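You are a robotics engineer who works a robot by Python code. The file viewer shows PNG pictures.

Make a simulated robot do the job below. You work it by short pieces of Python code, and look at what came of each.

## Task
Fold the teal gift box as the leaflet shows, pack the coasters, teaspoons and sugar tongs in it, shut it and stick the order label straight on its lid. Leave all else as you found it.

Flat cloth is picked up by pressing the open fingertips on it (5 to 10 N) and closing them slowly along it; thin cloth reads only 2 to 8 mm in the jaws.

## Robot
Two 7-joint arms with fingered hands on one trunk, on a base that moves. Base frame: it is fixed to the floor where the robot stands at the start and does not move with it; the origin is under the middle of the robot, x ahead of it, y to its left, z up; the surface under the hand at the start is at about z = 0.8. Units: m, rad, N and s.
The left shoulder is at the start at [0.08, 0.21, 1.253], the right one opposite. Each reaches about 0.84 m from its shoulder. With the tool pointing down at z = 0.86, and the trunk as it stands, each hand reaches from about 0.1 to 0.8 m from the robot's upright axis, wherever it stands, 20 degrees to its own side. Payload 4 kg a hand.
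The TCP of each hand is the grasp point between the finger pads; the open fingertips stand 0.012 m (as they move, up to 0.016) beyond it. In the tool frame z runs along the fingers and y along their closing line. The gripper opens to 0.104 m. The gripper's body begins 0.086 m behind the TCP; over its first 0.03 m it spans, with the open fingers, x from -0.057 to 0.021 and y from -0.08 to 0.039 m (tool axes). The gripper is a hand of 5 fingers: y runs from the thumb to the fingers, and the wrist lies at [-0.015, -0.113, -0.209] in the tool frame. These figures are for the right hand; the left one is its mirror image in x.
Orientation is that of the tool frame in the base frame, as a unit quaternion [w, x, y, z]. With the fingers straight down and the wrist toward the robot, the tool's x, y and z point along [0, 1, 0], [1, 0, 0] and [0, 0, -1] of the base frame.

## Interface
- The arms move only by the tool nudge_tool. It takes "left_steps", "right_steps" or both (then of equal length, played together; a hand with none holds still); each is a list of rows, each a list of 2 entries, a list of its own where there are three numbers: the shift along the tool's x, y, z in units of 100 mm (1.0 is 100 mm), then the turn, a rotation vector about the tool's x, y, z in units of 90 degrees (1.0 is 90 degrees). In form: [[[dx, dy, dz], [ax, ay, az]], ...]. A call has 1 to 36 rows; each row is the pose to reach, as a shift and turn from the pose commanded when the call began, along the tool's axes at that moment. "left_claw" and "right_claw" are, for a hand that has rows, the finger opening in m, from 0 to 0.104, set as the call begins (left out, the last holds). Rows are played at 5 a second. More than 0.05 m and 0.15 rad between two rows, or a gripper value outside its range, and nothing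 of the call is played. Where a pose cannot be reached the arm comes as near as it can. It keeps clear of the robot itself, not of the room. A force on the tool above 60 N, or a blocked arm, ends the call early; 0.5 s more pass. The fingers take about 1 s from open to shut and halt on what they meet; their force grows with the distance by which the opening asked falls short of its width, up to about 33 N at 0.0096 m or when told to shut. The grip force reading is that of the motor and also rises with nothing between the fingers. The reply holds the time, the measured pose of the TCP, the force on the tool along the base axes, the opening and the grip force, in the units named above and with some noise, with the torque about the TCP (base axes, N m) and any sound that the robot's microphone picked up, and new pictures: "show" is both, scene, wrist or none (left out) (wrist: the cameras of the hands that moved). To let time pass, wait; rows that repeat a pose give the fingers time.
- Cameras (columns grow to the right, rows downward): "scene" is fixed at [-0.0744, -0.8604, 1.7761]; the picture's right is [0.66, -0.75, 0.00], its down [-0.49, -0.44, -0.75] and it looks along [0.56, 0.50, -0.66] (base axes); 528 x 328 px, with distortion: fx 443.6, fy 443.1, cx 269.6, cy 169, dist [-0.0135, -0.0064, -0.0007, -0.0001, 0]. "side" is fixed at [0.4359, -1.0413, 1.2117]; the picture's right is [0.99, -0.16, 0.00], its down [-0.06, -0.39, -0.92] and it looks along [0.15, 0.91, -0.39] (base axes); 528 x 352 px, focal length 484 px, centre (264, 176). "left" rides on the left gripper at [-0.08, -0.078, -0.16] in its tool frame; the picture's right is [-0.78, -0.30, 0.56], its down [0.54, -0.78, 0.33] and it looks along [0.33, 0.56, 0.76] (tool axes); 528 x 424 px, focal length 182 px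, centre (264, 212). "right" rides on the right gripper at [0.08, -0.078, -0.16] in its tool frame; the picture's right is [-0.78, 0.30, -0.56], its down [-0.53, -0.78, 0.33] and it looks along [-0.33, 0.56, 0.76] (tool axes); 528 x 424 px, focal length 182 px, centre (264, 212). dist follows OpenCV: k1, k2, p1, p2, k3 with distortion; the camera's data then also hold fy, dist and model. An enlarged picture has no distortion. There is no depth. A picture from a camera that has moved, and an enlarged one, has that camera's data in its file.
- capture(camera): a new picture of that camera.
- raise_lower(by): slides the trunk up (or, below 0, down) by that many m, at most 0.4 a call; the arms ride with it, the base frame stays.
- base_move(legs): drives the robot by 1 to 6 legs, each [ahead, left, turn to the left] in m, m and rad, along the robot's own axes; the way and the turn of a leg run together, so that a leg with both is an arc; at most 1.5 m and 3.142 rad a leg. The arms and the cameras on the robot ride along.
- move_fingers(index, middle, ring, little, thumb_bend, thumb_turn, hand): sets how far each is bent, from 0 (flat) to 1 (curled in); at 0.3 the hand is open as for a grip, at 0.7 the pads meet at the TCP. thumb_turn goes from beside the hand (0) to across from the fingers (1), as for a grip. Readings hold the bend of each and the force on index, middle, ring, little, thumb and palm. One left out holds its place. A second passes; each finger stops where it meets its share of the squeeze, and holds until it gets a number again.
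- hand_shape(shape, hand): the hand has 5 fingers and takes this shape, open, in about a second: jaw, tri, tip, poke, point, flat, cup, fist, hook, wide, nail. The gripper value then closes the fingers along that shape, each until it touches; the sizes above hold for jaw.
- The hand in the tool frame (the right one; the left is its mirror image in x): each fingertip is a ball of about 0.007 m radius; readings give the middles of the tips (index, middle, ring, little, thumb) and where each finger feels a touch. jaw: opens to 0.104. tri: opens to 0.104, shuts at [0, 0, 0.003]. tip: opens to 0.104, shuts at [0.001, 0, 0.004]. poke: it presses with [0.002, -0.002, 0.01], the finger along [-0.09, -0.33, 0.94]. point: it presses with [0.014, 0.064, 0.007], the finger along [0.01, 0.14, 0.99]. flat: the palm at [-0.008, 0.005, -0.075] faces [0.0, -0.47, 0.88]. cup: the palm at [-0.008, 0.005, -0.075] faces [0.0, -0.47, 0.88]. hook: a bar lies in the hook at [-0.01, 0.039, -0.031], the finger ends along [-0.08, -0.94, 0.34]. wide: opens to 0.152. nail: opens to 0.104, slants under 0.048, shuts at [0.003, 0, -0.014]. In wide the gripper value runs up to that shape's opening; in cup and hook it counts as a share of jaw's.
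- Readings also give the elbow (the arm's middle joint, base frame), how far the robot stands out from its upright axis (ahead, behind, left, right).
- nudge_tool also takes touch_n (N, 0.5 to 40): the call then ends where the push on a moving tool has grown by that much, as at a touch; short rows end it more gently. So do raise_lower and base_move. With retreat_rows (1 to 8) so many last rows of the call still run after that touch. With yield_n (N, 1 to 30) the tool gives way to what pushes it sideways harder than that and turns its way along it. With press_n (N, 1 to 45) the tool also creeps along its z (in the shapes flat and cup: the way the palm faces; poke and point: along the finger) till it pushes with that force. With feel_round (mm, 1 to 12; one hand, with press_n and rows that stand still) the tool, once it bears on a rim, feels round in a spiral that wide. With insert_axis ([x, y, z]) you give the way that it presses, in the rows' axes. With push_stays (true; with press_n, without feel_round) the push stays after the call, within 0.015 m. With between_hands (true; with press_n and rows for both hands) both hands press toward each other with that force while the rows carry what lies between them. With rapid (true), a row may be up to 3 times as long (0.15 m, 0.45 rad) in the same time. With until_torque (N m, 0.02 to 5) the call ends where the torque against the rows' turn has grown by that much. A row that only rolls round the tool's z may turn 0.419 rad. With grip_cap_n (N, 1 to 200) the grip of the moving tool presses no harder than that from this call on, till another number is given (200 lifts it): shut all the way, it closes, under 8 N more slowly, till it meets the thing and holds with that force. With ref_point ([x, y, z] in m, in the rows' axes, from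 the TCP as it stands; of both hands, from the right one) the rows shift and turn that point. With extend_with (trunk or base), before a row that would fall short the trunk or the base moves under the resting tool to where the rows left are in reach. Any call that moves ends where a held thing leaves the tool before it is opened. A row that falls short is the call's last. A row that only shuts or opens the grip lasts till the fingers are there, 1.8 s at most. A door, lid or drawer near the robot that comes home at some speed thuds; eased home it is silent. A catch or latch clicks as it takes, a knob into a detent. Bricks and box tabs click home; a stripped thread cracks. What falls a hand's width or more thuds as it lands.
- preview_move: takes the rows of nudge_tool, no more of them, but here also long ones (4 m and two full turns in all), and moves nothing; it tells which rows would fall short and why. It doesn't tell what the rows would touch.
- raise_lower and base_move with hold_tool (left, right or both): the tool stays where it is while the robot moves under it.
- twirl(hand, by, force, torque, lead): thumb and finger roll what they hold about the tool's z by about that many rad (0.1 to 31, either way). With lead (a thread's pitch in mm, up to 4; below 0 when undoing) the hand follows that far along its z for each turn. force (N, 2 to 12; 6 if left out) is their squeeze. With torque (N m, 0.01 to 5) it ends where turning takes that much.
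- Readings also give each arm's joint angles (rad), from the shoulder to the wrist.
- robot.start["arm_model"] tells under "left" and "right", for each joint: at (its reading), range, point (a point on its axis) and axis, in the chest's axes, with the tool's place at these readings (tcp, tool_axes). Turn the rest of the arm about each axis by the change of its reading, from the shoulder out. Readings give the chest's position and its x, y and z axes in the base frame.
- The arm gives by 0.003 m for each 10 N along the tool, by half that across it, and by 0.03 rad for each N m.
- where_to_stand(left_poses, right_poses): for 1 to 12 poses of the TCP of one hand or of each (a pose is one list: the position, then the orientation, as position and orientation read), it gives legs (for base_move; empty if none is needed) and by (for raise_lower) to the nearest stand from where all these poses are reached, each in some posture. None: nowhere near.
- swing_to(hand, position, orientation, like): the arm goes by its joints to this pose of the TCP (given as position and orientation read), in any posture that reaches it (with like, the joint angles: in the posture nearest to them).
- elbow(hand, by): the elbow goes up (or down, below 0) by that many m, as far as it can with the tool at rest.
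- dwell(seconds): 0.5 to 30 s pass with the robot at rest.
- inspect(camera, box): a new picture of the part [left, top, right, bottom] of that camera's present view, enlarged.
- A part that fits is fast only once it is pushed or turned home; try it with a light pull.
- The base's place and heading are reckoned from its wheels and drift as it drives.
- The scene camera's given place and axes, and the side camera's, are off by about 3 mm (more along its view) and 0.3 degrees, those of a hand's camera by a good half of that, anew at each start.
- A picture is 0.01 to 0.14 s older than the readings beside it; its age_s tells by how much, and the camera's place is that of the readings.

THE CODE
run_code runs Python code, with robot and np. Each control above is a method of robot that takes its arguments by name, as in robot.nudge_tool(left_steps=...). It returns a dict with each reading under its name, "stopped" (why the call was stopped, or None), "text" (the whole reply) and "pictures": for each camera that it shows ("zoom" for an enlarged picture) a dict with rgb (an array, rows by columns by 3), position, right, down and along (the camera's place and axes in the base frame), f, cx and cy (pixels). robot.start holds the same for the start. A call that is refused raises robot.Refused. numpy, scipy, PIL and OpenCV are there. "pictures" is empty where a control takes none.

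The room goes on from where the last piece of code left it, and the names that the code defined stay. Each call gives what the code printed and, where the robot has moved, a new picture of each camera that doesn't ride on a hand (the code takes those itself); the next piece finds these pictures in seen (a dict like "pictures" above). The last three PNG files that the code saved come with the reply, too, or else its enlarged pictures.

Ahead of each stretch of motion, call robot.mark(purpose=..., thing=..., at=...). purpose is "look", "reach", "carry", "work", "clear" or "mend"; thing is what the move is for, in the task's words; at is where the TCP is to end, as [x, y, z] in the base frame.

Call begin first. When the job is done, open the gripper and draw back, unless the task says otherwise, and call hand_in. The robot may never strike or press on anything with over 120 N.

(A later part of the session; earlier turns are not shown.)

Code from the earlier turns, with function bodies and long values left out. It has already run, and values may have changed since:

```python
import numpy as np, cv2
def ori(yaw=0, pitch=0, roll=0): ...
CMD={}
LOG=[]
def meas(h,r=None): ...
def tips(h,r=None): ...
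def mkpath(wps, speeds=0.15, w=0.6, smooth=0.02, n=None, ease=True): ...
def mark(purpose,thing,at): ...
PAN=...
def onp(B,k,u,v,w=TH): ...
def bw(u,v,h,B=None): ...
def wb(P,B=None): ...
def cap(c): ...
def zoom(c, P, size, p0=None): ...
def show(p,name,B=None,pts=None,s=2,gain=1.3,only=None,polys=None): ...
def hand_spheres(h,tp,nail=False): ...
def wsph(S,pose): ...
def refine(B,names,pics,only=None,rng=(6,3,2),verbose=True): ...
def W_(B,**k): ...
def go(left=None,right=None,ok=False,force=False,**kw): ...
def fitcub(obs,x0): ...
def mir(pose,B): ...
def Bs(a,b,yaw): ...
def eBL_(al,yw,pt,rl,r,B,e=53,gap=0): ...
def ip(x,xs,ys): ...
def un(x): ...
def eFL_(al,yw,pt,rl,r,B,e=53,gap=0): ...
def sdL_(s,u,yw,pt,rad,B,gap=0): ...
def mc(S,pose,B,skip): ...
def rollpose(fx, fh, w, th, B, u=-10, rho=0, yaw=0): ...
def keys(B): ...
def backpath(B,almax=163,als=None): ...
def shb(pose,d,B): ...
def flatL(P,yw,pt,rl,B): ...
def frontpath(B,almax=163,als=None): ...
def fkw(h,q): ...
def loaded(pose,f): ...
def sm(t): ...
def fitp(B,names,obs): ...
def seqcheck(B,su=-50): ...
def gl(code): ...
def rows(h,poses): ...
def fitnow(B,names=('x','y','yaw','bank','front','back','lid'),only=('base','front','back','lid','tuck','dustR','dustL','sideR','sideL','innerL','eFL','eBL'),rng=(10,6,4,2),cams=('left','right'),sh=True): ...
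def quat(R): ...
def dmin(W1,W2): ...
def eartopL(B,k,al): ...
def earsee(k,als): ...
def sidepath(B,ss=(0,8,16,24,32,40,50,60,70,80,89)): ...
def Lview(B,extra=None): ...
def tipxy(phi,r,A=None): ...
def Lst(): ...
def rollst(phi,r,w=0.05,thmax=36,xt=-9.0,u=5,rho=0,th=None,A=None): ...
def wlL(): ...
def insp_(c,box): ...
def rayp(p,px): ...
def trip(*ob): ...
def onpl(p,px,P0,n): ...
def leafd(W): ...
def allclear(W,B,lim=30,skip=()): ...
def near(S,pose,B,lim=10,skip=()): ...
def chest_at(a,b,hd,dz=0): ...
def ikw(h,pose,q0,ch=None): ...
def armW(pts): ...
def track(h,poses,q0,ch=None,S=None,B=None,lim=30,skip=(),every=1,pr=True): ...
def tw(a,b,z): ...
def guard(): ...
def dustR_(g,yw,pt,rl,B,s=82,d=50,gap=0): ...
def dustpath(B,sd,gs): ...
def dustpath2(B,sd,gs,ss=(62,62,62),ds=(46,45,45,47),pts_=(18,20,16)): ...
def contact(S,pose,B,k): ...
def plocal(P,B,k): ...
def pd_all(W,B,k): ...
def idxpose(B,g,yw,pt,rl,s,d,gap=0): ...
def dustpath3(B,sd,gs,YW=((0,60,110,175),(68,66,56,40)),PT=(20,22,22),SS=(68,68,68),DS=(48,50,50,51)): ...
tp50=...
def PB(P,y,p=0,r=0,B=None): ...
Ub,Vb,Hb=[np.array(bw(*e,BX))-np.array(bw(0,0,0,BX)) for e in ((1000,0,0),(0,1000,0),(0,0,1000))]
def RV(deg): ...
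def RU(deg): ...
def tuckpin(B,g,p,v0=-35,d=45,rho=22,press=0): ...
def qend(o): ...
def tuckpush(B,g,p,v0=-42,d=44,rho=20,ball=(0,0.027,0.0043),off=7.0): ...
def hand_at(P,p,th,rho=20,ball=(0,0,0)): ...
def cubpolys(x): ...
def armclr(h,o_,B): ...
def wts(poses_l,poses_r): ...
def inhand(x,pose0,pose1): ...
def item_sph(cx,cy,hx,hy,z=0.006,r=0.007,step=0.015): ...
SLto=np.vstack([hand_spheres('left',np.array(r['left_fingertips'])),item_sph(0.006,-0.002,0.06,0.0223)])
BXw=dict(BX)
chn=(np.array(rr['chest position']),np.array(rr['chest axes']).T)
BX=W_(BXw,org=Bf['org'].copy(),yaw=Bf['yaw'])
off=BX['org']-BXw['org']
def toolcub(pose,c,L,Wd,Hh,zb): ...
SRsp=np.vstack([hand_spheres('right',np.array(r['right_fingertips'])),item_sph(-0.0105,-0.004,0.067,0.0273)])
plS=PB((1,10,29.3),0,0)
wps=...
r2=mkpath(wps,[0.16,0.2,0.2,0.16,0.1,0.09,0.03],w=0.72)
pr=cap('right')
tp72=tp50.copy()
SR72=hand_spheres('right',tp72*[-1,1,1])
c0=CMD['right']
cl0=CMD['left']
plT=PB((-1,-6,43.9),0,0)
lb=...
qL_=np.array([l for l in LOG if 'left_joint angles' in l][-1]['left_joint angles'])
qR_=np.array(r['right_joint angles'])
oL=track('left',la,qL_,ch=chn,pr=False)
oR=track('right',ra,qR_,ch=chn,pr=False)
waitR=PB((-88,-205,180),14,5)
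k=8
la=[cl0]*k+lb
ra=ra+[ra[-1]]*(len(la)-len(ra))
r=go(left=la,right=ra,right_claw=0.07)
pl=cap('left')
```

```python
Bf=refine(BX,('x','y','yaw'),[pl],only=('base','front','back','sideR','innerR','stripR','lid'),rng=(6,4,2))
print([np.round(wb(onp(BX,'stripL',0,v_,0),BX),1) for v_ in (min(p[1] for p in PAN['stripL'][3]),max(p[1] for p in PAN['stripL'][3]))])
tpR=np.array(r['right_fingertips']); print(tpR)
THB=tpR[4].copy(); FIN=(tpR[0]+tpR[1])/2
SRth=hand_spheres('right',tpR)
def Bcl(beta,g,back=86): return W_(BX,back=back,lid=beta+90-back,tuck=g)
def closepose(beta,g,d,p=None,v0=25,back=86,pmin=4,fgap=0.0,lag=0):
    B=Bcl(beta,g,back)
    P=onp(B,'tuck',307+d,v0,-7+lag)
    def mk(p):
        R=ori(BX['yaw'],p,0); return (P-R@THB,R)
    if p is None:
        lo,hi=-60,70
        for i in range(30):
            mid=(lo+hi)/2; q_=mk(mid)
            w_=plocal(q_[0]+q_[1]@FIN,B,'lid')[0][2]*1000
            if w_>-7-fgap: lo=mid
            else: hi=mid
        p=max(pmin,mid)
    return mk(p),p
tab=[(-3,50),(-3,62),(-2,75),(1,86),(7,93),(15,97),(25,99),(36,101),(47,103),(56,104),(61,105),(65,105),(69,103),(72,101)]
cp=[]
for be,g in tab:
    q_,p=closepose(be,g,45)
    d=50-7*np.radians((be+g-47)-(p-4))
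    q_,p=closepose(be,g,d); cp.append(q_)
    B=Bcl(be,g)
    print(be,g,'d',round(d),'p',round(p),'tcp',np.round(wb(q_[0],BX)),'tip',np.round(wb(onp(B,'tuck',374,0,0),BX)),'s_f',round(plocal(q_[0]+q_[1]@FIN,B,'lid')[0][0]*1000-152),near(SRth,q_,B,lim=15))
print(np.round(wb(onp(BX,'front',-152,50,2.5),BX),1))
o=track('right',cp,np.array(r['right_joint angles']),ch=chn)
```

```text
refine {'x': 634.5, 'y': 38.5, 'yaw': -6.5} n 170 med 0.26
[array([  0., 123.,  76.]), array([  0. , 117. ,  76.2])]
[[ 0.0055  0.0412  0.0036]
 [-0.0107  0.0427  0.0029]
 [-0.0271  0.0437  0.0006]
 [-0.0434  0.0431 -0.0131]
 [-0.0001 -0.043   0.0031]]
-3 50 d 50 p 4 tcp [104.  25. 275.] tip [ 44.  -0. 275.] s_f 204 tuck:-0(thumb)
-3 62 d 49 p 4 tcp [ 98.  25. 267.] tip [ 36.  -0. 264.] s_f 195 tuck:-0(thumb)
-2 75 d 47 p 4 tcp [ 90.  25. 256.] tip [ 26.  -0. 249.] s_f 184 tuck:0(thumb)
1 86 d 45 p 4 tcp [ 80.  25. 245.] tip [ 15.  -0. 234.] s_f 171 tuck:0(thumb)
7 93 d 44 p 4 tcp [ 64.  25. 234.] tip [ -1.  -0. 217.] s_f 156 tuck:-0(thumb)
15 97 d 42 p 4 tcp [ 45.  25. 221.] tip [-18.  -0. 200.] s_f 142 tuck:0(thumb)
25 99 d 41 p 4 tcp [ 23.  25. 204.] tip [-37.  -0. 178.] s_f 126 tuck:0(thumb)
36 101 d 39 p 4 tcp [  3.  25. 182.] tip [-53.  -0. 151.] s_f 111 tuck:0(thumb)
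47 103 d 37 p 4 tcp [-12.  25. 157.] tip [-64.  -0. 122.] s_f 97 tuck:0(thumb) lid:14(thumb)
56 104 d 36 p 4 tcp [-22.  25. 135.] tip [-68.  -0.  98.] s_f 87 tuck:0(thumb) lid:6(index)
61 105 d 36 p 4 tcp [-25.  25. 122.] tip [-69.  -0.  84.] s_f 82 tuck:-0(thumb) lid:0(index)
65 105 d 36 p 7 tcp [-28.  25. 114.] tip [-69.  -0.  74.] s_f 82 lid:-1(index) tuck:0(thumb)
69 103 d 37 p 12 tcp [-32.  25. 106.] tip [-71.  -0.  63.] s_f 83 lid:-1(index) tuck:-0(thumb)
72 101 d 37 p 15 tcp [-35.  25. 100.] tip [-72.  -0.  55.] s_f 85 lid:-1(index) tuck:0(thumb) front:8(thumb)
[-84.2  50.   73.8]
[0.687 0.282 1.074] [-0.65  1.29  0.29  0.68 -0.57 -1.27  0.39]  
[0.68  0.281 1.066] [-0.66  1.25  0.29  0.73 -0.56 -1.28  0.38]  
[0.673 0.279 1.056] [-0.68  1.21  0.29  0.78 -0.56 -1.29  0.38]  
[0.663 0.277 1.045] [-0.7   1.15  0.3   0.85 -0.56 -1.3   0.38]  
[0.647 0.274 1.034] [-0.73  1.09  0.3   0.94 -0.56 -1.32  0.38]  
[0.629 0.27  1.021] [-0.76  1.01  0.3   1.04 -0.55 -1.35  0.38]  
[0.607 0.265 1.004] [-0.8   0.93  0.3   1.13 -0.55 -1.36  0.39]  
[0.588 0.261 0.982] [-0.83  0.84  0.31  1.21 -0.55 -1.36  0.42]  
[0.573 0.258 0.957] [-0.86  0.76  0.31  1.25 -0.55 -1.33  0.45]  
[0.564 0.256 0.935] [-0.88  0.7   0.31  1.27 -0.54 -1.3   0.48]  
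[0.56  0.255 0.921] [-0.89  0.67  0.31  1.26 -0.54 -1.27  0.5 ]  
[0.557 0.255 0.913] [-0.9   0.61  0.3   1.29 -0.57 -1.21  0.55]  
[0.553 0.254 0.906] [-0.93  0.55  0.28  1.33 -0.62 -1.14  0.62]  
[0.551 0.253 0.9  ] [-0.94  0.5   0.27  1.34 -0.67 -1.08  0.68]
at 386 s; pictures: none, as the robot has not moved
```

```python
tp104=np.array([[-0.006,0.059,0.003],[0.011,0.059,0.004],[0.028,0.060,0.0],[0.043,0.057,-0.019],[0,-0.060,0.002]])
SL104=hand_spheres('left',tp104)
def wallhold(v=122,h=83,u=-2,p=8,rl=0):
    R=ori(BX['yaw']-90,p,rl); return (bw(u,v,h,BX)-R@tp104[1],R)
for rl in (-4,0,4):
    q_=wallhold(rl=rl); print(rl,np.round([wb(q_[0]+q_[1]@t_,BX) for t_ in tp104[:3]],1).tolist())
WH=wallhold(h=83+8)
cl0=CMD['left']
la=[cl0,cl0]+mkpath([cl0,shb(cl0,(-1,0,36),BX),PB((-14,0,112),-3,0),PB((-72,55,122),-18,2),PB((-72,165,118),-52,5),shb(WH,(-6,6,22),BX),WH],[0.1,0.12,0.17,0.2,0.16,0.06],w=0.72)
pre=shb(cp[0],(-2,0,22),BX)
rb=mkpath([CMD['right'],PB((-60,-140,290),8,6),PB((20,-40,328),3,5),shb(pre,(-8,0,14),BX),pre],[0.2,0.2,0.15,0.06],w=0.7)
k=len(la)-len(rb); ra=[CMD['right']]*k+rb
print(len(la),k,[round(dmin(wsph(SL104,a_),wsph(SRth,b_))) for a_,b_ in zip(la,ra)])
qL_=np.array(r['left_joint angles']); qR_=np.array(r['right_joint angles'])
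oL=track('left',la,qL_,ch=chn,S=SL104,B=BX,lim=22,skip=('table','spoons','coasters','tongs')); oR=track('right',rb,qR_,ch=chn,S=SRth,B=BX,lim=30)
print([round(dmin(wsph(SL104,WH),wsph(SRth,b_))) for b_ in cp])
print([near(SL104,wallhold(),Bcl(be,g),lim=8,skip=('stripL','sideL','innerL')) for be,g in tab+[(80,90),(90,85)]])
```

```text
-4 [[-18.9, 122.3, 85.2], [-2.0, 122.0, 83.0], [15.2, 121.4, 85.9]]
0 [[-19.0, 122.1, 84.0], [-2.0, 122.0, 83.0], [15.0, 121.6, 87.1]]
4 [[-19.0, 122.0, 82.8], [-2.0, 122.0, 83.0], [14.7, 121.7, 88.3]]
22 8 [75, 75, 75, 73, 71, 76, 84, 86, 106, 135, 170, 206, 236, 240, 230, 214, 199, 186, 174, 169, 167, 167]
[0.59  0.23  0.844] [ 0.05  0.5  -0.59  1.33 -0.09 -1.21  0.63]  lid:13(middle) front:13(thumb) back:14(middle)
[0.59  0.23  0.844] [ 0.05  0.5  -0.59  1.33 -0.09 -1.21  0.63]  lid:13(middle) front:13(thumb) back:14(middle)
[0.59  0.23  0.846] [ 0.05  0.5  -0.58  1.33 -0.09 -1.22  0.63]  lid:13(middle) front:14(thumb) back:14(middle)
[0.59  0.23  0.855] [ 0.05  0.51 -0.58  1.35 -0.09 -1.25  0.62]  lid:14(middle) front:14(thumb) back:16(middle)
[0.588 0.23  0.872] [ 0.05  0.53 -0.58  1.39 -0.07 -1.3   0.6 ]  front:14(thumb) lid:16(middle) back:20(ring)
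[0.583 0.232 0.892] [ 0.06  0.53 -0.57  1.46 -0.05 -1.35  0.56]  front:18(thumb) lid:22(middle)
[0.569 0.238 0.907] [ 0.11  0.51 -0.57  1.55 -0.01 -1.39  0.47]  
[0.545 0.252 0.916] [ 0.19  0.43 -0.58  1.68  0.04 -1.4   0.31]  
[0.522 0.27  0.919] [ 0.3   0.35 -0.57  1.78  0.13 -1.4   0.11]  
[0.507 0.291 0.921] [ 0.41  0.3  -0.54  1.83  0.27 -1.4  -0.12]  
[0.499 0.316 0.92 ] [ 0.51  0.31 -0.5   1.81  0.44 -1.43 -0.37]  dustL:21(little)
[0.494 0.341 0.919] [ 0.59  0.34 -0.46  1.76  0.6  -1.48 -0.59]  dustL:20(little)
[0.49  0.364 0.918] [ 0.65  0.39 -0.44  1.68  0.73 -1.54 -0.79]  
[0.491 0.382 0.917] [ 0.68  0.46 -0.42  1.57  0.85 -1.6  -0.96]  
[0.499 0.391 0.915] [ 0.68  0.55 -0.42  1.44  0.94 -1.65 -1.1 ]  
[0.508 0.398 0.913] [ 0.66  0.64 -0.43  1.3   1.01 -1.68 -1.24]  dustL:18(little)
[0.518 0.405 0.911] [ 0.64  0.74 -0.44  1.13  1.08 -1.72 -1.39]  dustL:14(little)
[0.527 0.411 0.908] [ 0.6   0.82 -0.45  0.97  1.12 -1.75 -1.52]  dustL:11(little)
[0.533 0.413 0.901] [ 0.58  0.87 -0.46  0.86  1.13 -1.75 -1.61]  dustL:9(little)
[0.537 0.412 0.893] [ 0.56  0.88 -0.46  0.82  1.13 -1.74 -1.64]  dustL:7(ring) stripL:15(middle) sideL:16(middle) innerL:16(middle)
[0.539 0.411 0.888] [ 0.55  0.88 -0.46  0.79  1.13 -1.72 -1.66]  dustL:6(ring) stripL:9(middle) sideL:10(middle) innerL:11(middle) eFL:18(index)
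[0.539 0.41  0.886] [ 0.55  0.88 -0.46  0.79  1.13 -1.72 -1.66]  dustL:5(ring) stripL:8(middle) sideL:9(middle) innerL:9(middle) eFL:17(index) eBL:21(ring)
[0.547 0.02  0.984] [-0.52  0.42  0.54  1.94  0.03 -1.61 -0.35]  
[0.55  0.033 1.004] [-0.54  0.49  0.51  1.94 -0.04 -1.65 -0.3 ]  
[0.554 0.053 1.036] [-0.56  0.6   0.46  1.92 -0.13 -1.72 -0.25]  
[0.559 0.074 1.067] [-0.59  0.71  0.41  1.88 -0.23 -1.77 -0.19]  
[0.569 0.101 1.091] [-0.61  0.82  0.36  1.79 -0.31 -1.79 -0.13]  
[0.584 0.134 1.105] [-0.64  0.91  0.32  1.66 -0.37 -1.75 -0.05]  
[0.601 0.168 1.116] [-0.66  1.    0.29  1.5  -0.42 -1.7   0.04]  
[0.619 0.199 1.123] [-0.67  1.08  0.27  1.33 -0.46 -1.64  0.12]  
[0.636 0.225 1.122] [-0.67  1.15  0.26  1.17 -0.48 -1.57  0.19]  
[0.654 0.249 1.117] [-0.67  1.22  0.26  1.   -0.5  -1.49  0.26]  
[0.669 0.269 1.112] [-0.66  1.28  0.25  0.83 -0.52 -1.41  0.33]  tuck:24(thumb)
[0.68  0.28  1.104] [-0.65  1.32  0.24  0.72 -0.53 -1.35  0.37]  tuck:18(thumb)
[0.684 0.282 1.098] [-0.64  1.32  0.24  0.69 -0.53 -1.32  0.38]  tuck:15(thumb)
[0.685 0.282 1.096] [-0.64  1.32  0.24  0.68 -0.53 -1.32  0.39]  tuck:15(thumb)
[150, 143, 135, 128, 120, 111, 102, 94, 83, 79, 78, 77, 76, 75]
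['dustL:7(little)', 'dustL:7(little)', 'dustL:7(ring)', 'dustL:4(ring)', 'dustL:1(ring)', 'dustL:-0(middle)', 'dustL:-2(middle)', 'dustL:-2(middle)', 'dustL:-2(index) lid:6(ring)', 'dustL:-1(index) lid:2(middle)', 'dustL:-0(index) lid:2(middle)', 'dustL:-0(index) lid:3(middle)', 'dustL:0(index) lid:3(middle)', 'dustL:1(index) lid:3(middle)', 'dustL:1(ring) lid:3(ring)', 'dustL:6(middle) lid:6(middle)']
at 386 s; pictures: none, as the robot has not moved
```

```python
WH=wallhold(v=122,h=83+6,u=-16,p=13,rl=-2)
la=[cl0,cl0]+mkpath([cl0,shb(cl0,(-1,0,36),BX),PB((-14,0,112),-3,0),PB((-78,55,122),-18,2),PB((-80,165,118),-52,7),shb(WH,(-8,8,22),BX),WH],[0.1,0.12,0.17,0.2,0.16,0.06],w=0.72)
k=len(la)-len(rb); ra=[CMD['right']]*k+rb
print([near(SL104,p_,BX,lim=16,skip=('table','spoons','coasters','tongs')) for p_ in la[6:]])
print([near(SL104,shb(WH,(0,0,-6),BX),Bcl(be,g),lim=8,skip=('stripL','sideL','innerL')) for be,g in tab[4:]+[(80,90),(90,85)]])
mark('reach','teal gift box: left wall top (left hand) and tuck flap (right hand)',list(np.round(pre[0],3)))
r=go(left=la,right=ra,left_claw=0.104)
print(np.round([wb(t_,BX) for t_ in tips('left')],1).tolist())
Bf=fitnow(BX,names=('x','y','yaw','back','lid','tuck','dustL','dustR','front'),only=('base','front','back','lid','tuck','dustR','dustL','sideR','sideL'),sh=False)
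zl=zoom('left',bw(-20,120,76,BX),0.2); show(zl,'a.png',BX,only=('sideL','stripL','dustL','front'),gain=1.4)
pr=cap('right'); show(pr,'b.png',BX)
```

```text
['', '', '', '', '', '', '', '', '', '', '', '', '', 'stripL:12(middle) sideL:13(middle) innerL:14(middle) dustL:15(little)', 'stripL:7(middle) sideL:8(middle) innerL:9(middle) eFL:12(index) dustL:14(little)', 'stripL:6(middle) sideL:7(middle) innerL:8(middle) eFL:11(index) dustL:14(little)']
['eFL:5(index)', 'dustL:4(ring) eFL:5(index)', 'dustL:1(ring) eFL:5(index)', 'dustL:-2(ring) eFL:5(index)', 'dustL:-2(middle) eFL:5(index)', 'dustL:-1(index) eFL:5(index)', 'dustL:-1(index) eFL:5(index) lid:6(middle)', 'dustL:-0(middle) eFL:5(index) lid:5(middle)', 'dustL:0(middle) lid:5(middle) eFL:5(index)', 'dustL:0(middle) lid:5(middle) eFL:5(index)', 'dustL:1(middle) lid:3(ring) eFL:5(index)', 'eFL:5(index) dustL:6(middle) lid:6(middle)']
left rows 22 err mm [1.7 0.7 0.2] deg [0.  0.2 0.3]
right rows 22 err mm [ 0.7  1.7 -0.6] deg [-0.   0.   0.2]
t 396.5 stopped None
  left p [0.629  0.2214 0.8798] F [0.4, 0.4, -0.7] w 0.0964 ff [0.1, 0.1, 0.1, 0.0, 0.1, 0.0] q [ 0.57  0.85 -0.42  0.76  1.16 -1.76 -1.69]
  right p [0.7393 0.0539 1.0958] F [0.0, -0.1, -0.2] w 0.0695 ff [0.0, 0.0, 0.0, 0.0, 0.0, 0.1] q [-0.64  1.32  0.23  0.69 -0.52 -1.33  0.39]
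  > left joints allow a turn about the tool's z of: [0.698, -3.316]
  > right joints allow a turn about the tool's z of: [0.524, -1.222]
[[-30.7, 125.5, 90.9], [-13.7, 122.8, 88.9], [4.2, 124.5, 92.0], [18.3, 130.9, 109.5], [-25.5, 239.0, 65.7]]
refine {'x': 632.8, 'y': 37.2, 'yaw': -6.2, 'back': 85.6, 'lid': 0.9, 'tuck': 49.9, 'dustL': 88.4, 'dustR': 92.4, 'front': 84.7} n 1673 med 0.33
[0.5889 0.2345 0.7996]
at 402 s; pictures: scene, side, a.png, b.png
```

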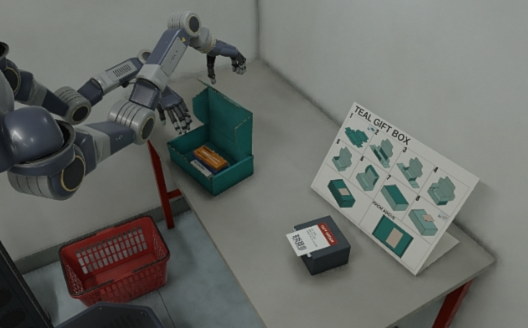

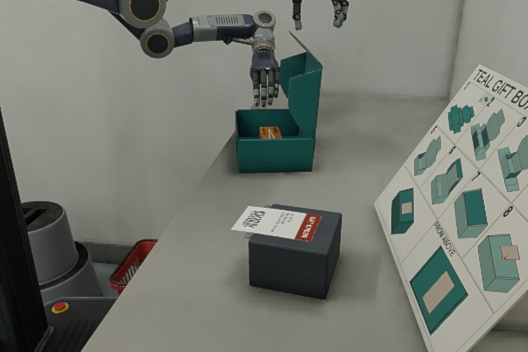

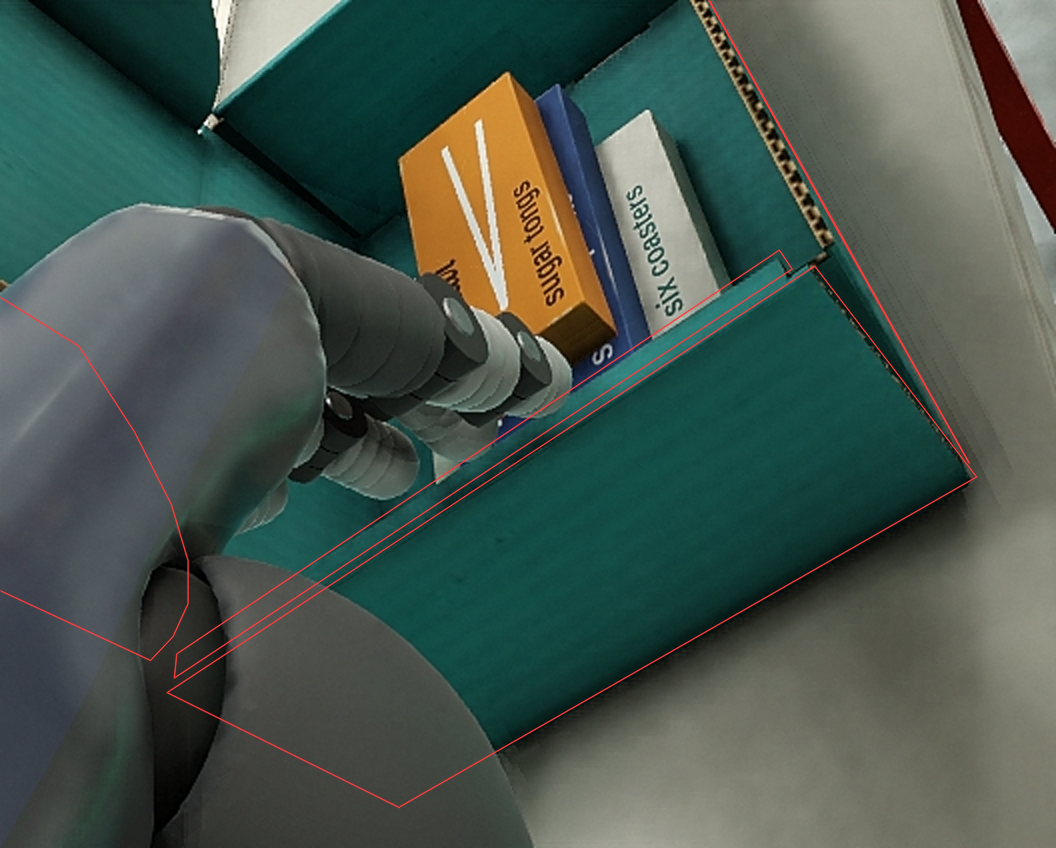

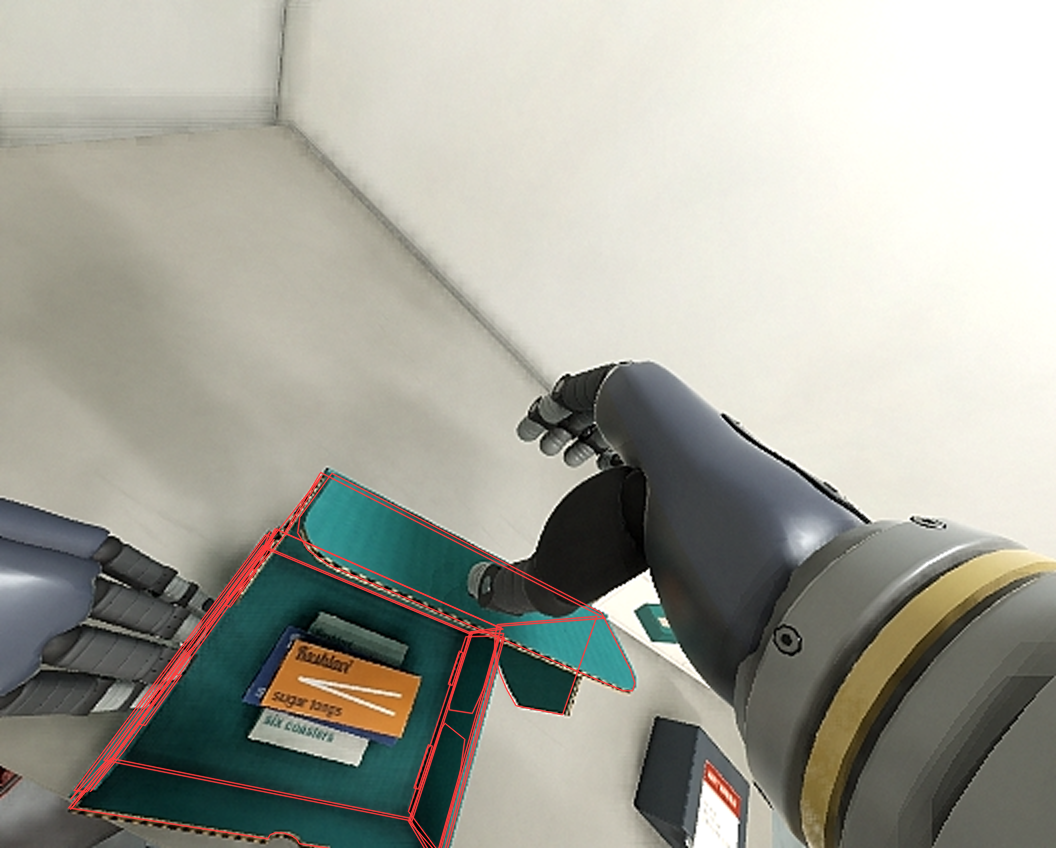

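```python
import re
def tipsnow(h):
    t=robot.preview_move(**{h+'_steps':[[[0,0,0],[0,0,0]]]})['text']
    return np.array(eval(t.split('(base frame):')[1].strip().split('\n')[0]))
tn=tipsnow('left'); print(np.round([wb(t_,BX) for t_ in tn],1).tolist())
zr=zoom('right',bw(-15,120,80,BX),0.12)
circ=lambda P,rad=0.007: np.array([P+rad*(np.cos(a)*np.array(zr['right'])+np.sin(a)*np.array(zr['down'])) for a in np.linspace(0,2*np.pi,20)])
show(zr,'a.png',BX,only=('sideL','stripL','innerL'),polys=[circ(t_) for t_ in tn[:3]],gain=1.4)
```

```text
[[-33.0, 123.8, 90.4], [-15.6, 121.7, 89.4], [1.4, 122.5, 92.4], [16.6, 130.3, 109.4], [-26.4, 238.2, 65.4]]
at 405 s; pictures: scene, side, a.png
```

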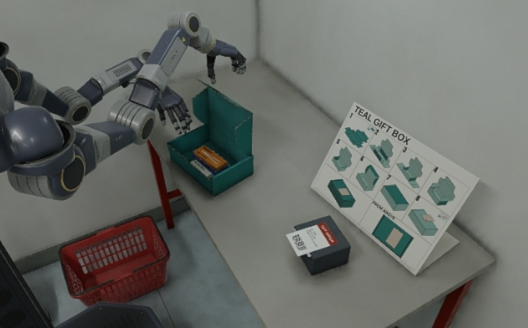

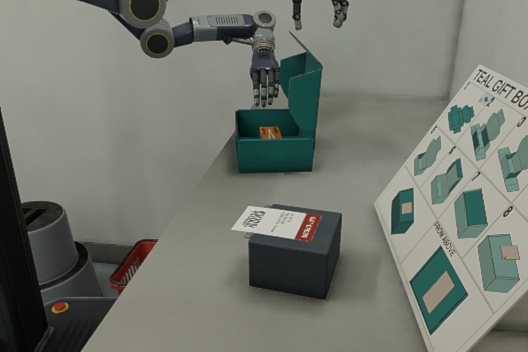

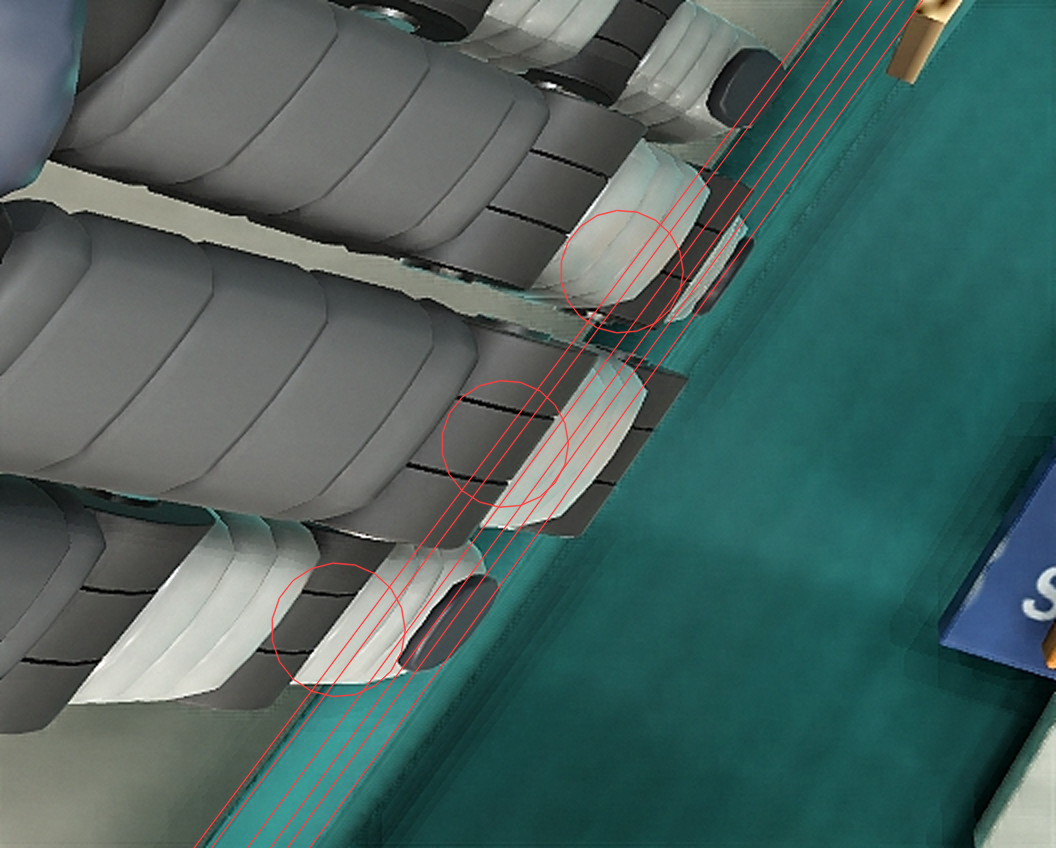

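```python
tn=tipsnow('left'); print(np.round([wb(t_,BX) for t_ in tn],1).tolist())
def circs(z,P,rad=0.007): return [np.array([p+rad*(np.cos(a)*np.array(z['right'])+np.sin(a)*np.array(z['down'])) for a in np.linspace(0,2*np.pi,20)]) for p in P]
zl=zoom('left',bw(-20,120,80,BX),0.12); show(zl,'a.png',BX,only=('sideL','stripL'),polys=circs(zl,tn[:4]),gain=1.4)
zs=zoom('scene',bw(-15,120,85,BX),0.2); show(zs,'b.png',BXw,only=('sideL','stripL','innerL'),polys=circs(zs,tn[:4]-off),gain=1.6)
zr=zoom('right',bw(-15,120,80,BX),0.16); show(zr,'c.png',BX,only=('sideL','stripL','innerL'),polys=circs(zr,tn[:4]),gain=1.4)
print(np.round(wb(np.array(zr['position']),BX)),np.round(wb(np.array(zl['position']),BX)))
```

```text
[[-33.0, 123.8, 90.4], [-15.6, 121.7, 89.4], [1.4, 122.5, 92.4], [16.6, 130.3, 109.4], [-26.4, 238.2, 65.4]]
[ 17. 105. 450.] [-100.  294.  221.]
at 411 s; pictures: scene, side, a.png, b.png, c.png
```

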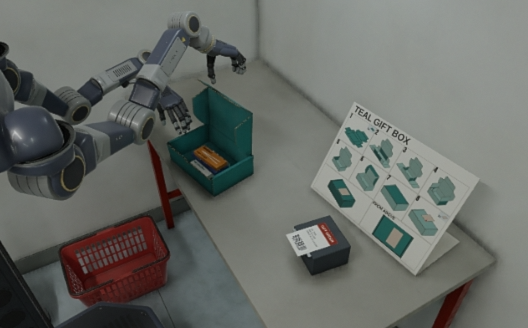

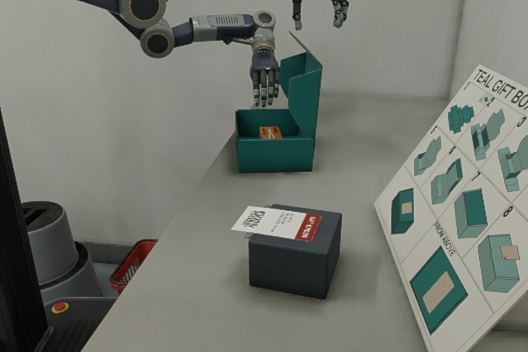

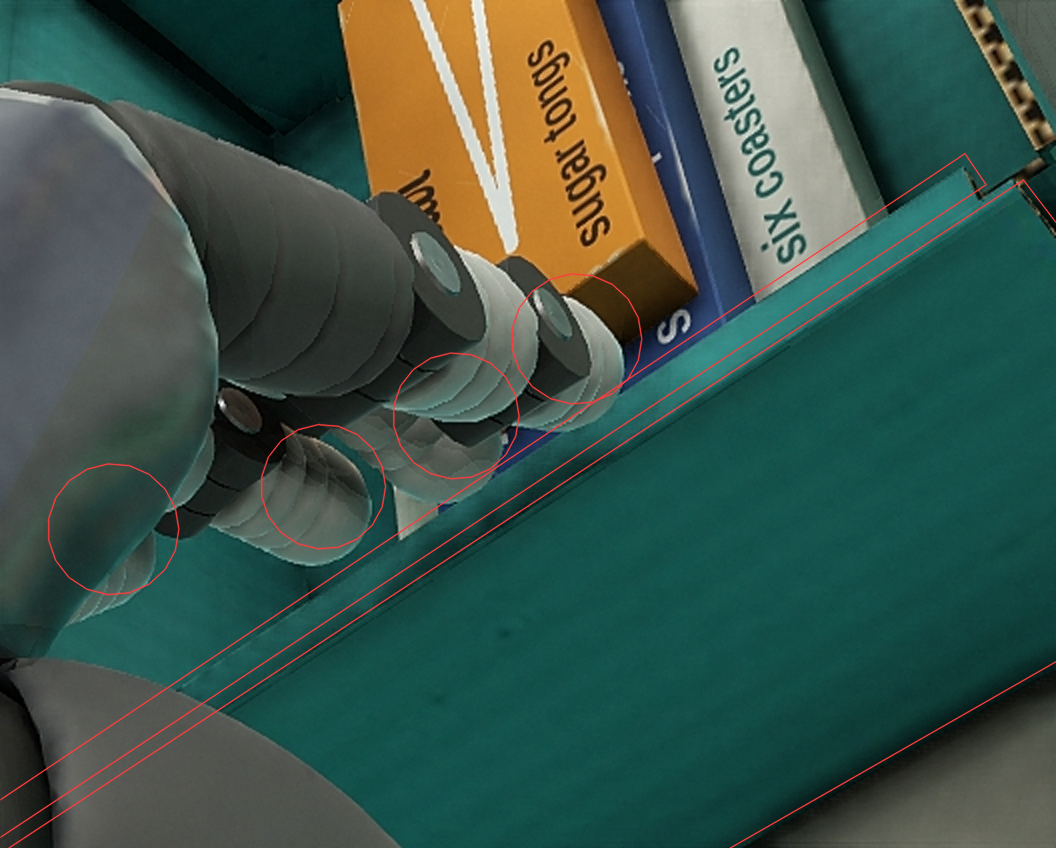

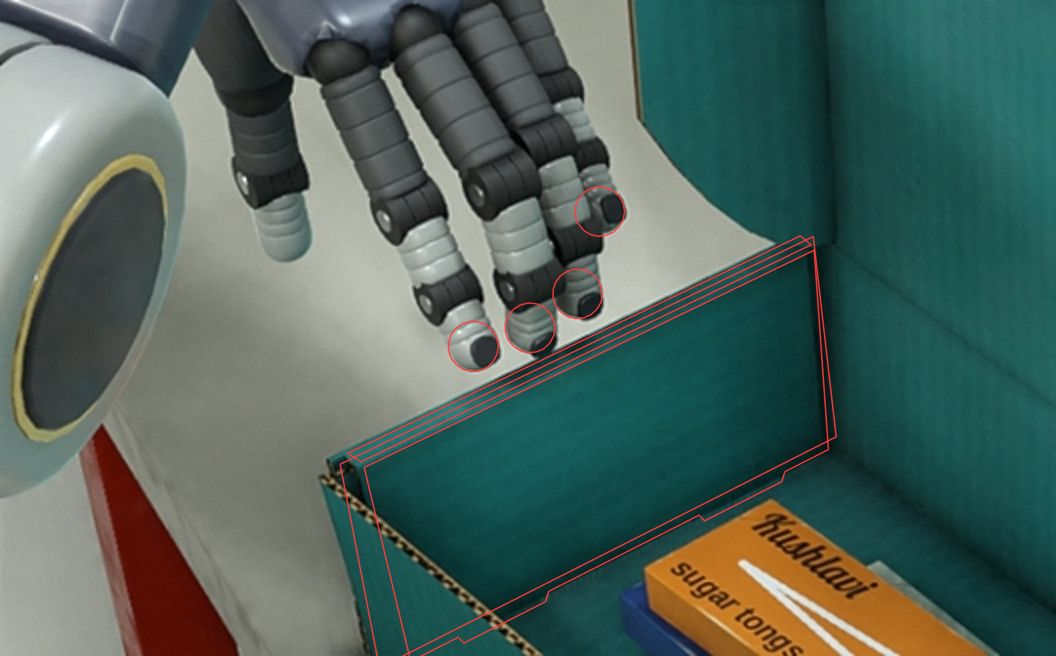

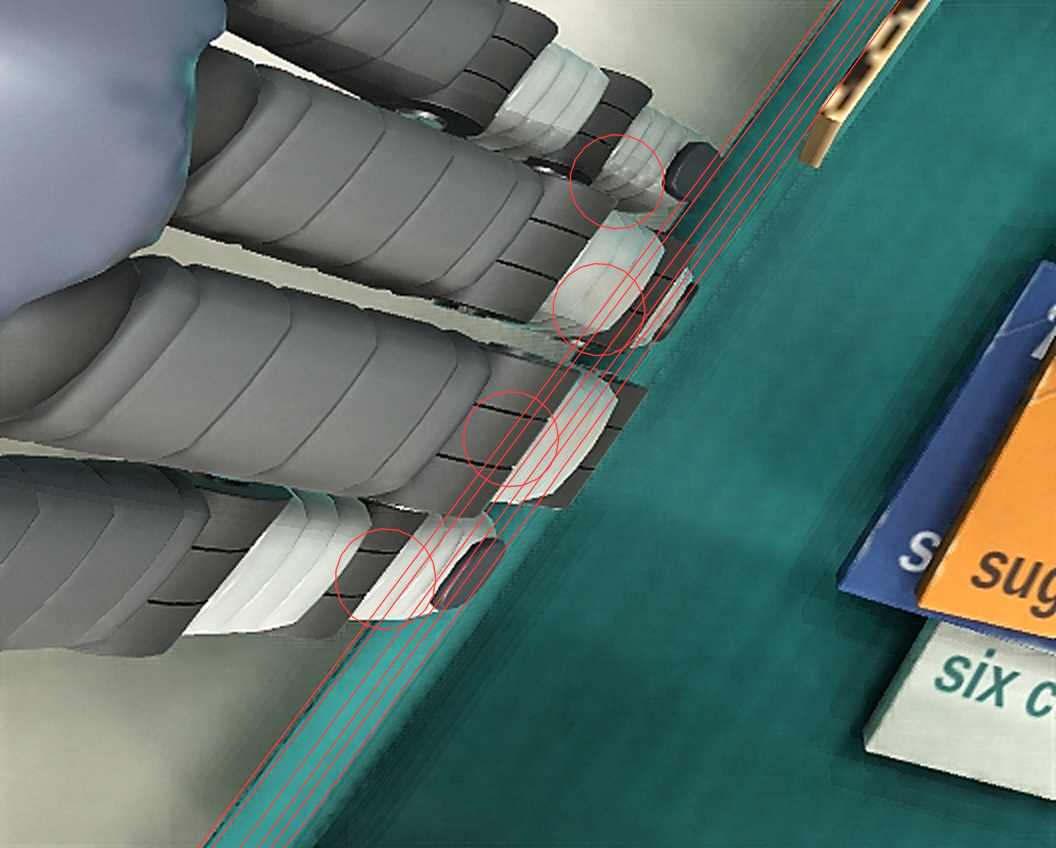

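```python
WH2=wallhold(v=124,h=83+1.5,u=-16,p=17,rl=-2)
mark('work','teal gift box (hold its left wall down)',list(np.round(WH2[0],3)))
Rc=CMD['left'][1]
dirw=un(-Hb*np.cos(np.radians(6))-Vb*np.sin(np.radians(6)))
r=go(left=mkpath([CMD['left'],WH2],0.02,n=3))
Rc=CMD['left'][1]
try:
    r=go(left=[CMD['left']]*6,press_n=26,push_stays=True,insert_axis=[float(x) for x in Rc.T@dirw])
except robot.Refused as e:
    print('refused',e)
print(np.round([wb(t_,BX) for t_ in tips('left')],1).tolist(), r.get('left_touch'))
zr=zoom('right',bw(-15,120,80,BX),0.2); show(zr,'c.png',BX,only=('sideL','stripL','innerL'),gain=1.4)
zs=zoom('scene',bw(-15,100,85,BX),0.35); show(zs,'b.png',BXw,only=('sideL','stripL','innerL','front','dustL'),gain=1.6)
```

```text
left rows 3 err mm [ 0.1 -1.7  0.7] deg [ 0.2  0.2 -0.1]
t 412.2 stopped None
  left p [0.6275 0.2202 0.8717] F [-1.0, 0.4, 0.3] w 0.0964 ff [0.1, 0.0, 0.0, 0.0, 0.0, 0.0] q [ 0.57  0.87 -0.39  0.67  1.2  -1.76 -1.77]
  > left joints allow a turn about the tool's z of: [0.524, -4.538]
left rows 6 err mm [ 1.6  0.2 -9.9] deg [-2.9 -0.6 -0.3]
t 414.4 stopped None
  left p [0.629  0.2221 0.8611] F [-1.1, 7.4, 22.2] w 0.0974 ff [10.0, 13.3, 0.5, 0.0, 0.1, 0.0] q [ 0.56  0.88 -0.37  0.56  1.23 -1.75 -1.86]
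  > left joints allow a turn about the tool's z of: [0.349, -4.363]
[[-31.7, 126.9, 77.8], [-15.6, 121.9, 79.4], [2.1, 125.2, 81.7], [17.1, 135.0, 97.5], [-24.8, 238.6, 39.8]] [[-0.0059, 0.058, 0.0068], [0.0109, 0.0628, 0.0072], [0.0275, 0.0599, 0.0064], None, None]
at 418 s; pictures: scene, side, c.png, b.png
```

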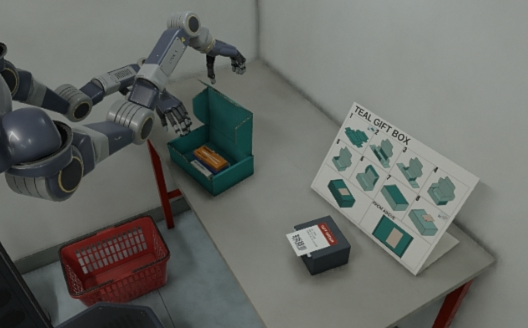

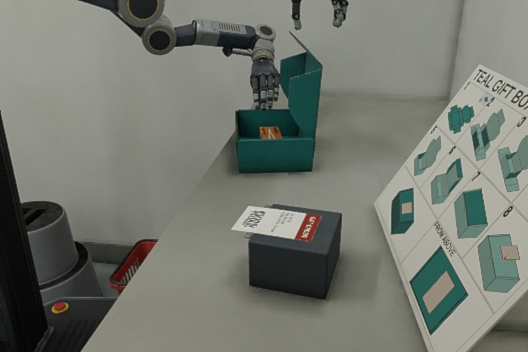

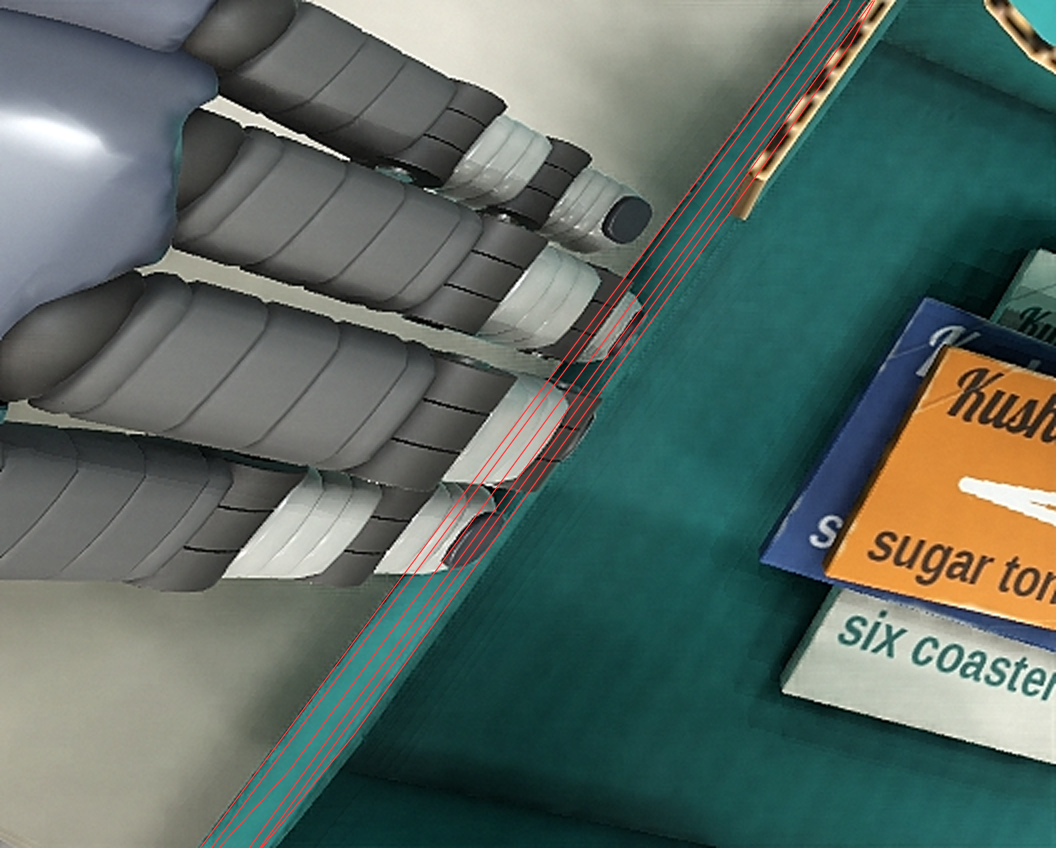

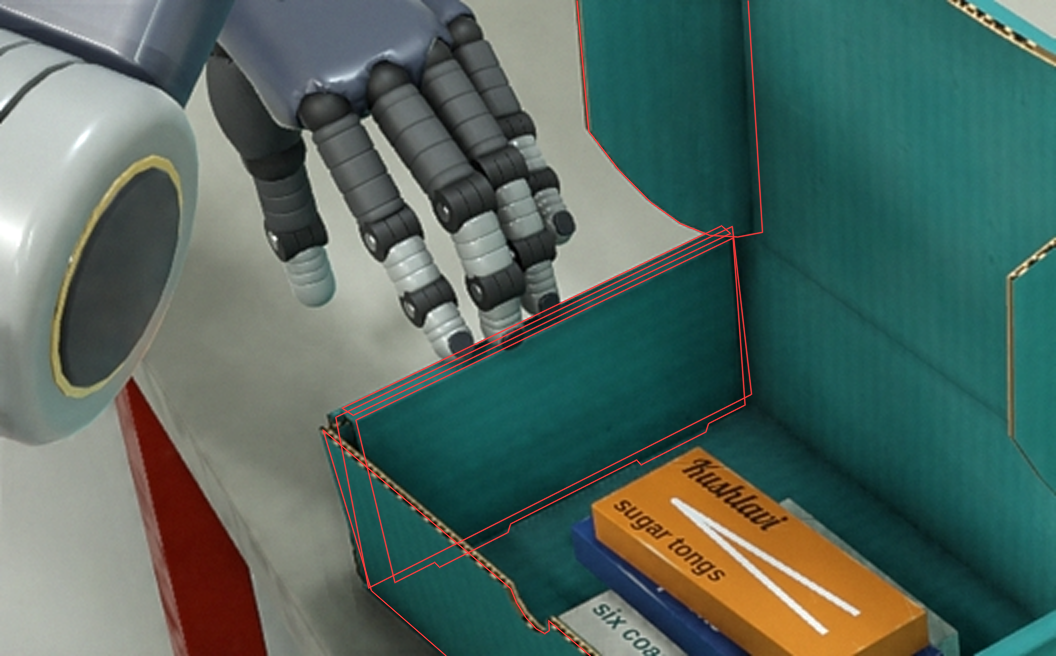

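```python
def cpath(tabs,lag=2.0,back=86):
    out=[]
    for be,g in tabs:
        q_,p=closepose(be,g,45,back=back)
        d=51-7*np.radians((be+g-47)-(p-4))
        out.append(closepose(be,g,d,lag=lag*min(1,max(0,(g-50)/30)),back=back)[0])
    return out
c1=cpath([(-3.5,50),(-3.5,60),(-3,72),(-1,83),(3,90),(8,94),(14,96),(20,97.5),(26,98.5),(30,99)])
c0=CMD['right']
mark('work','teal gift box: shut the lid, tuck inside',list(np.round(cp[-1][0],3)))
r=go(right=[(0.6*c0[0]+0.4*c1[0][0],c0[1])]+c1)
print(r.get('right_touch'), np.round(wb(tips('right')[4],BX),1))
Bf=fitnow(Bcl(29,95,88),names=('x','y','yaw','back','lid','tuck','dustL','dustR'),only=('base','front','back','lid','tuck','dustR','dustL','sideR','sideL'),rng=(14,10,8,6,4,3,2),sh=False)
print(np.round(plocal(tips('right')[4],Bf,'tuck')[0]*1000-[307,0,0],1))
z=zoom('side',bw(0,0,130,BX),0.45); show(z,'a.png',Bf,gain=1.4)
z=zoom('scene',bw(0,0,100,BX),0.55); show(z,'b.png',Bf,gain=1.5)
```

```text
right rows 11 err mm [-3.  -0.4  3.2] deg [-0.   0.2  0.2]
t 421.1 stopped None
  right p [0.6477 0.0614 0.996 ] F [-1.6, 1.6, 5.3] w 0.0718 ff [0.1, 0.0, 0.0, 0.1, 5.4, 0.1] q [-0.79  0.88  0.26  1.17 -0.52 -1.38  0.42]
  > right joints allow a turn about the tool's z of: [1.222, -1.92]
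[None, None, None, None, [0.0005, -0.0413, 0.0087]] [-33.6  23.7 190.7]
refine {'x': 634.3, 'y': 38.7, 'yaw': -6.7, 'back': 89.2, 'lid': 33.8, 'tuck': 94.0, 'dustL': 93.8, 'dustR': 90.9} n 1596 med 0.34
[0.5899 0.2364 0.7996]
[31.6 23.1 -6.1]
at 421 s; pictures: scene, side, a.png, b.png
```

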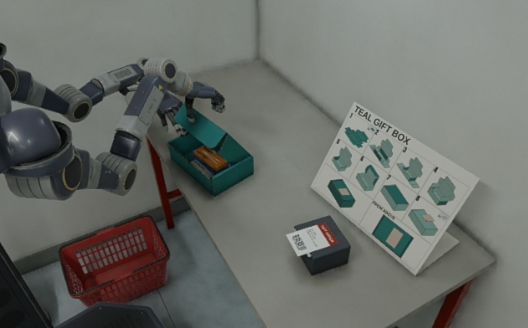

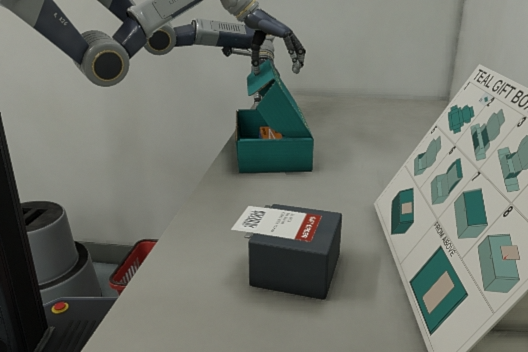

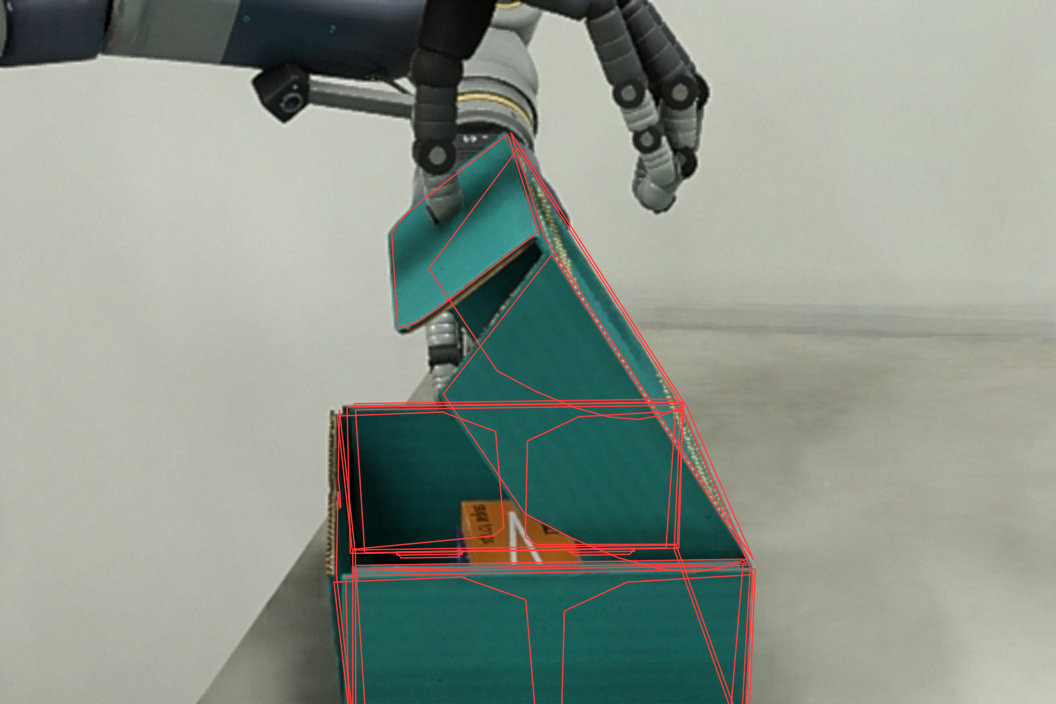

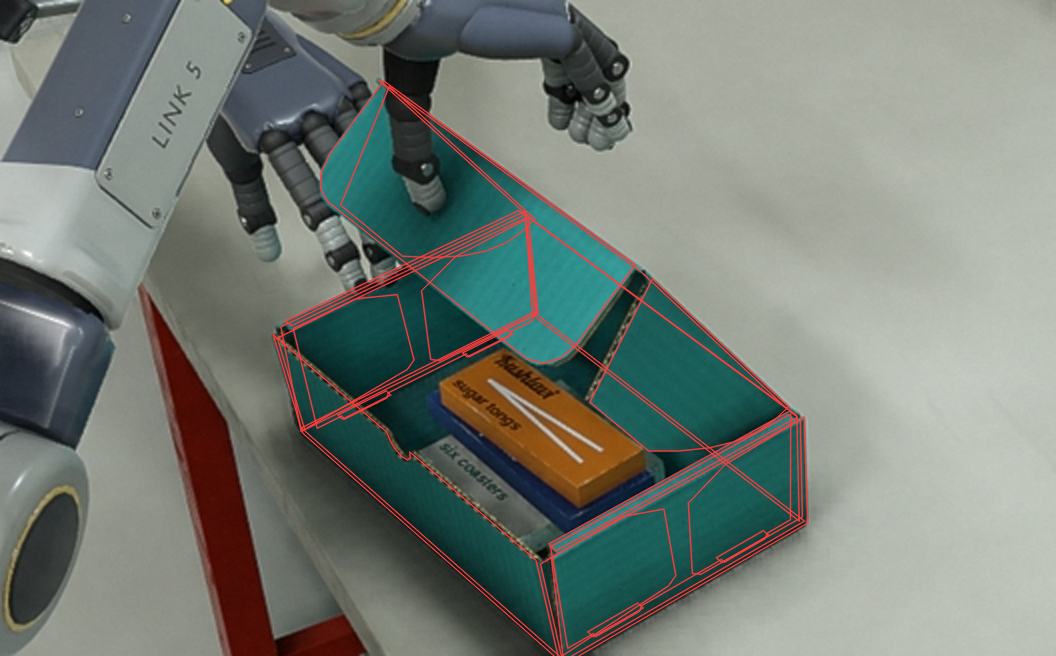

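```python
BX=W_(BX,dustL=91,dustR=91)
def cpath2(tabs,d0,th0,lag,back=87,pmin=3,fgap=0,p0=4):
    out=[]
    for i,(be,g) in enumerate(tabs):
        lg=lag[i] if hasattr(lag,'__len__') else lag
        q_,p=closepose(be,g,d0,back=back,pmin=pmin)
        d=d0-7*np.radians((be+g-th0)-(p-p0))
        q_,p=closepose(be,g,d,lag=lg,back=back,pmin=pmin,fgap=fgap); out.append(q_)
        print(be,g,round(d),round(p),np.round(wb(q_[0],BX)),near(SRth,q_,Bcl(be,g,back),lim=10))
    return out
print(np.round(wb(CMD['right'][0],BX)))
x=cpath2([(33,94)],31.6,127,6,back=89)
c2=cpath2([(35,95),(39,96.5),(44,98),(49,99.5),(53,100.5),(56,101)],31.6,127,6,back=87.5)
```

```text
[ 14.  25. 193.]
33 94 31 3 [ 12.  25. 192.] tuck:-6(thumb)
35 95 31 3 [ 11.  25. 188.] tuck:-6(thumb)
39 96.5 30 3 [  5.  25. 180.] tuck:-6(thumb)
44 98 30 3 [ -2.  25. 169.] tuck:-6(thumb) lid:8(thumb)
49 99.5 29 3 [ -9.  25. 157.] tuck:-6(thumb) lid:5(thumb)
53 100.5 28 3 [-13.  25. 148.] tuck:-6(thumb) lid:3(thumb)
56 101 28 3 [-16.  25. 141.] tuck:-6(thumb) lid:1(thumb)
at 421 s; pictures: none, as the robot has not moved
```

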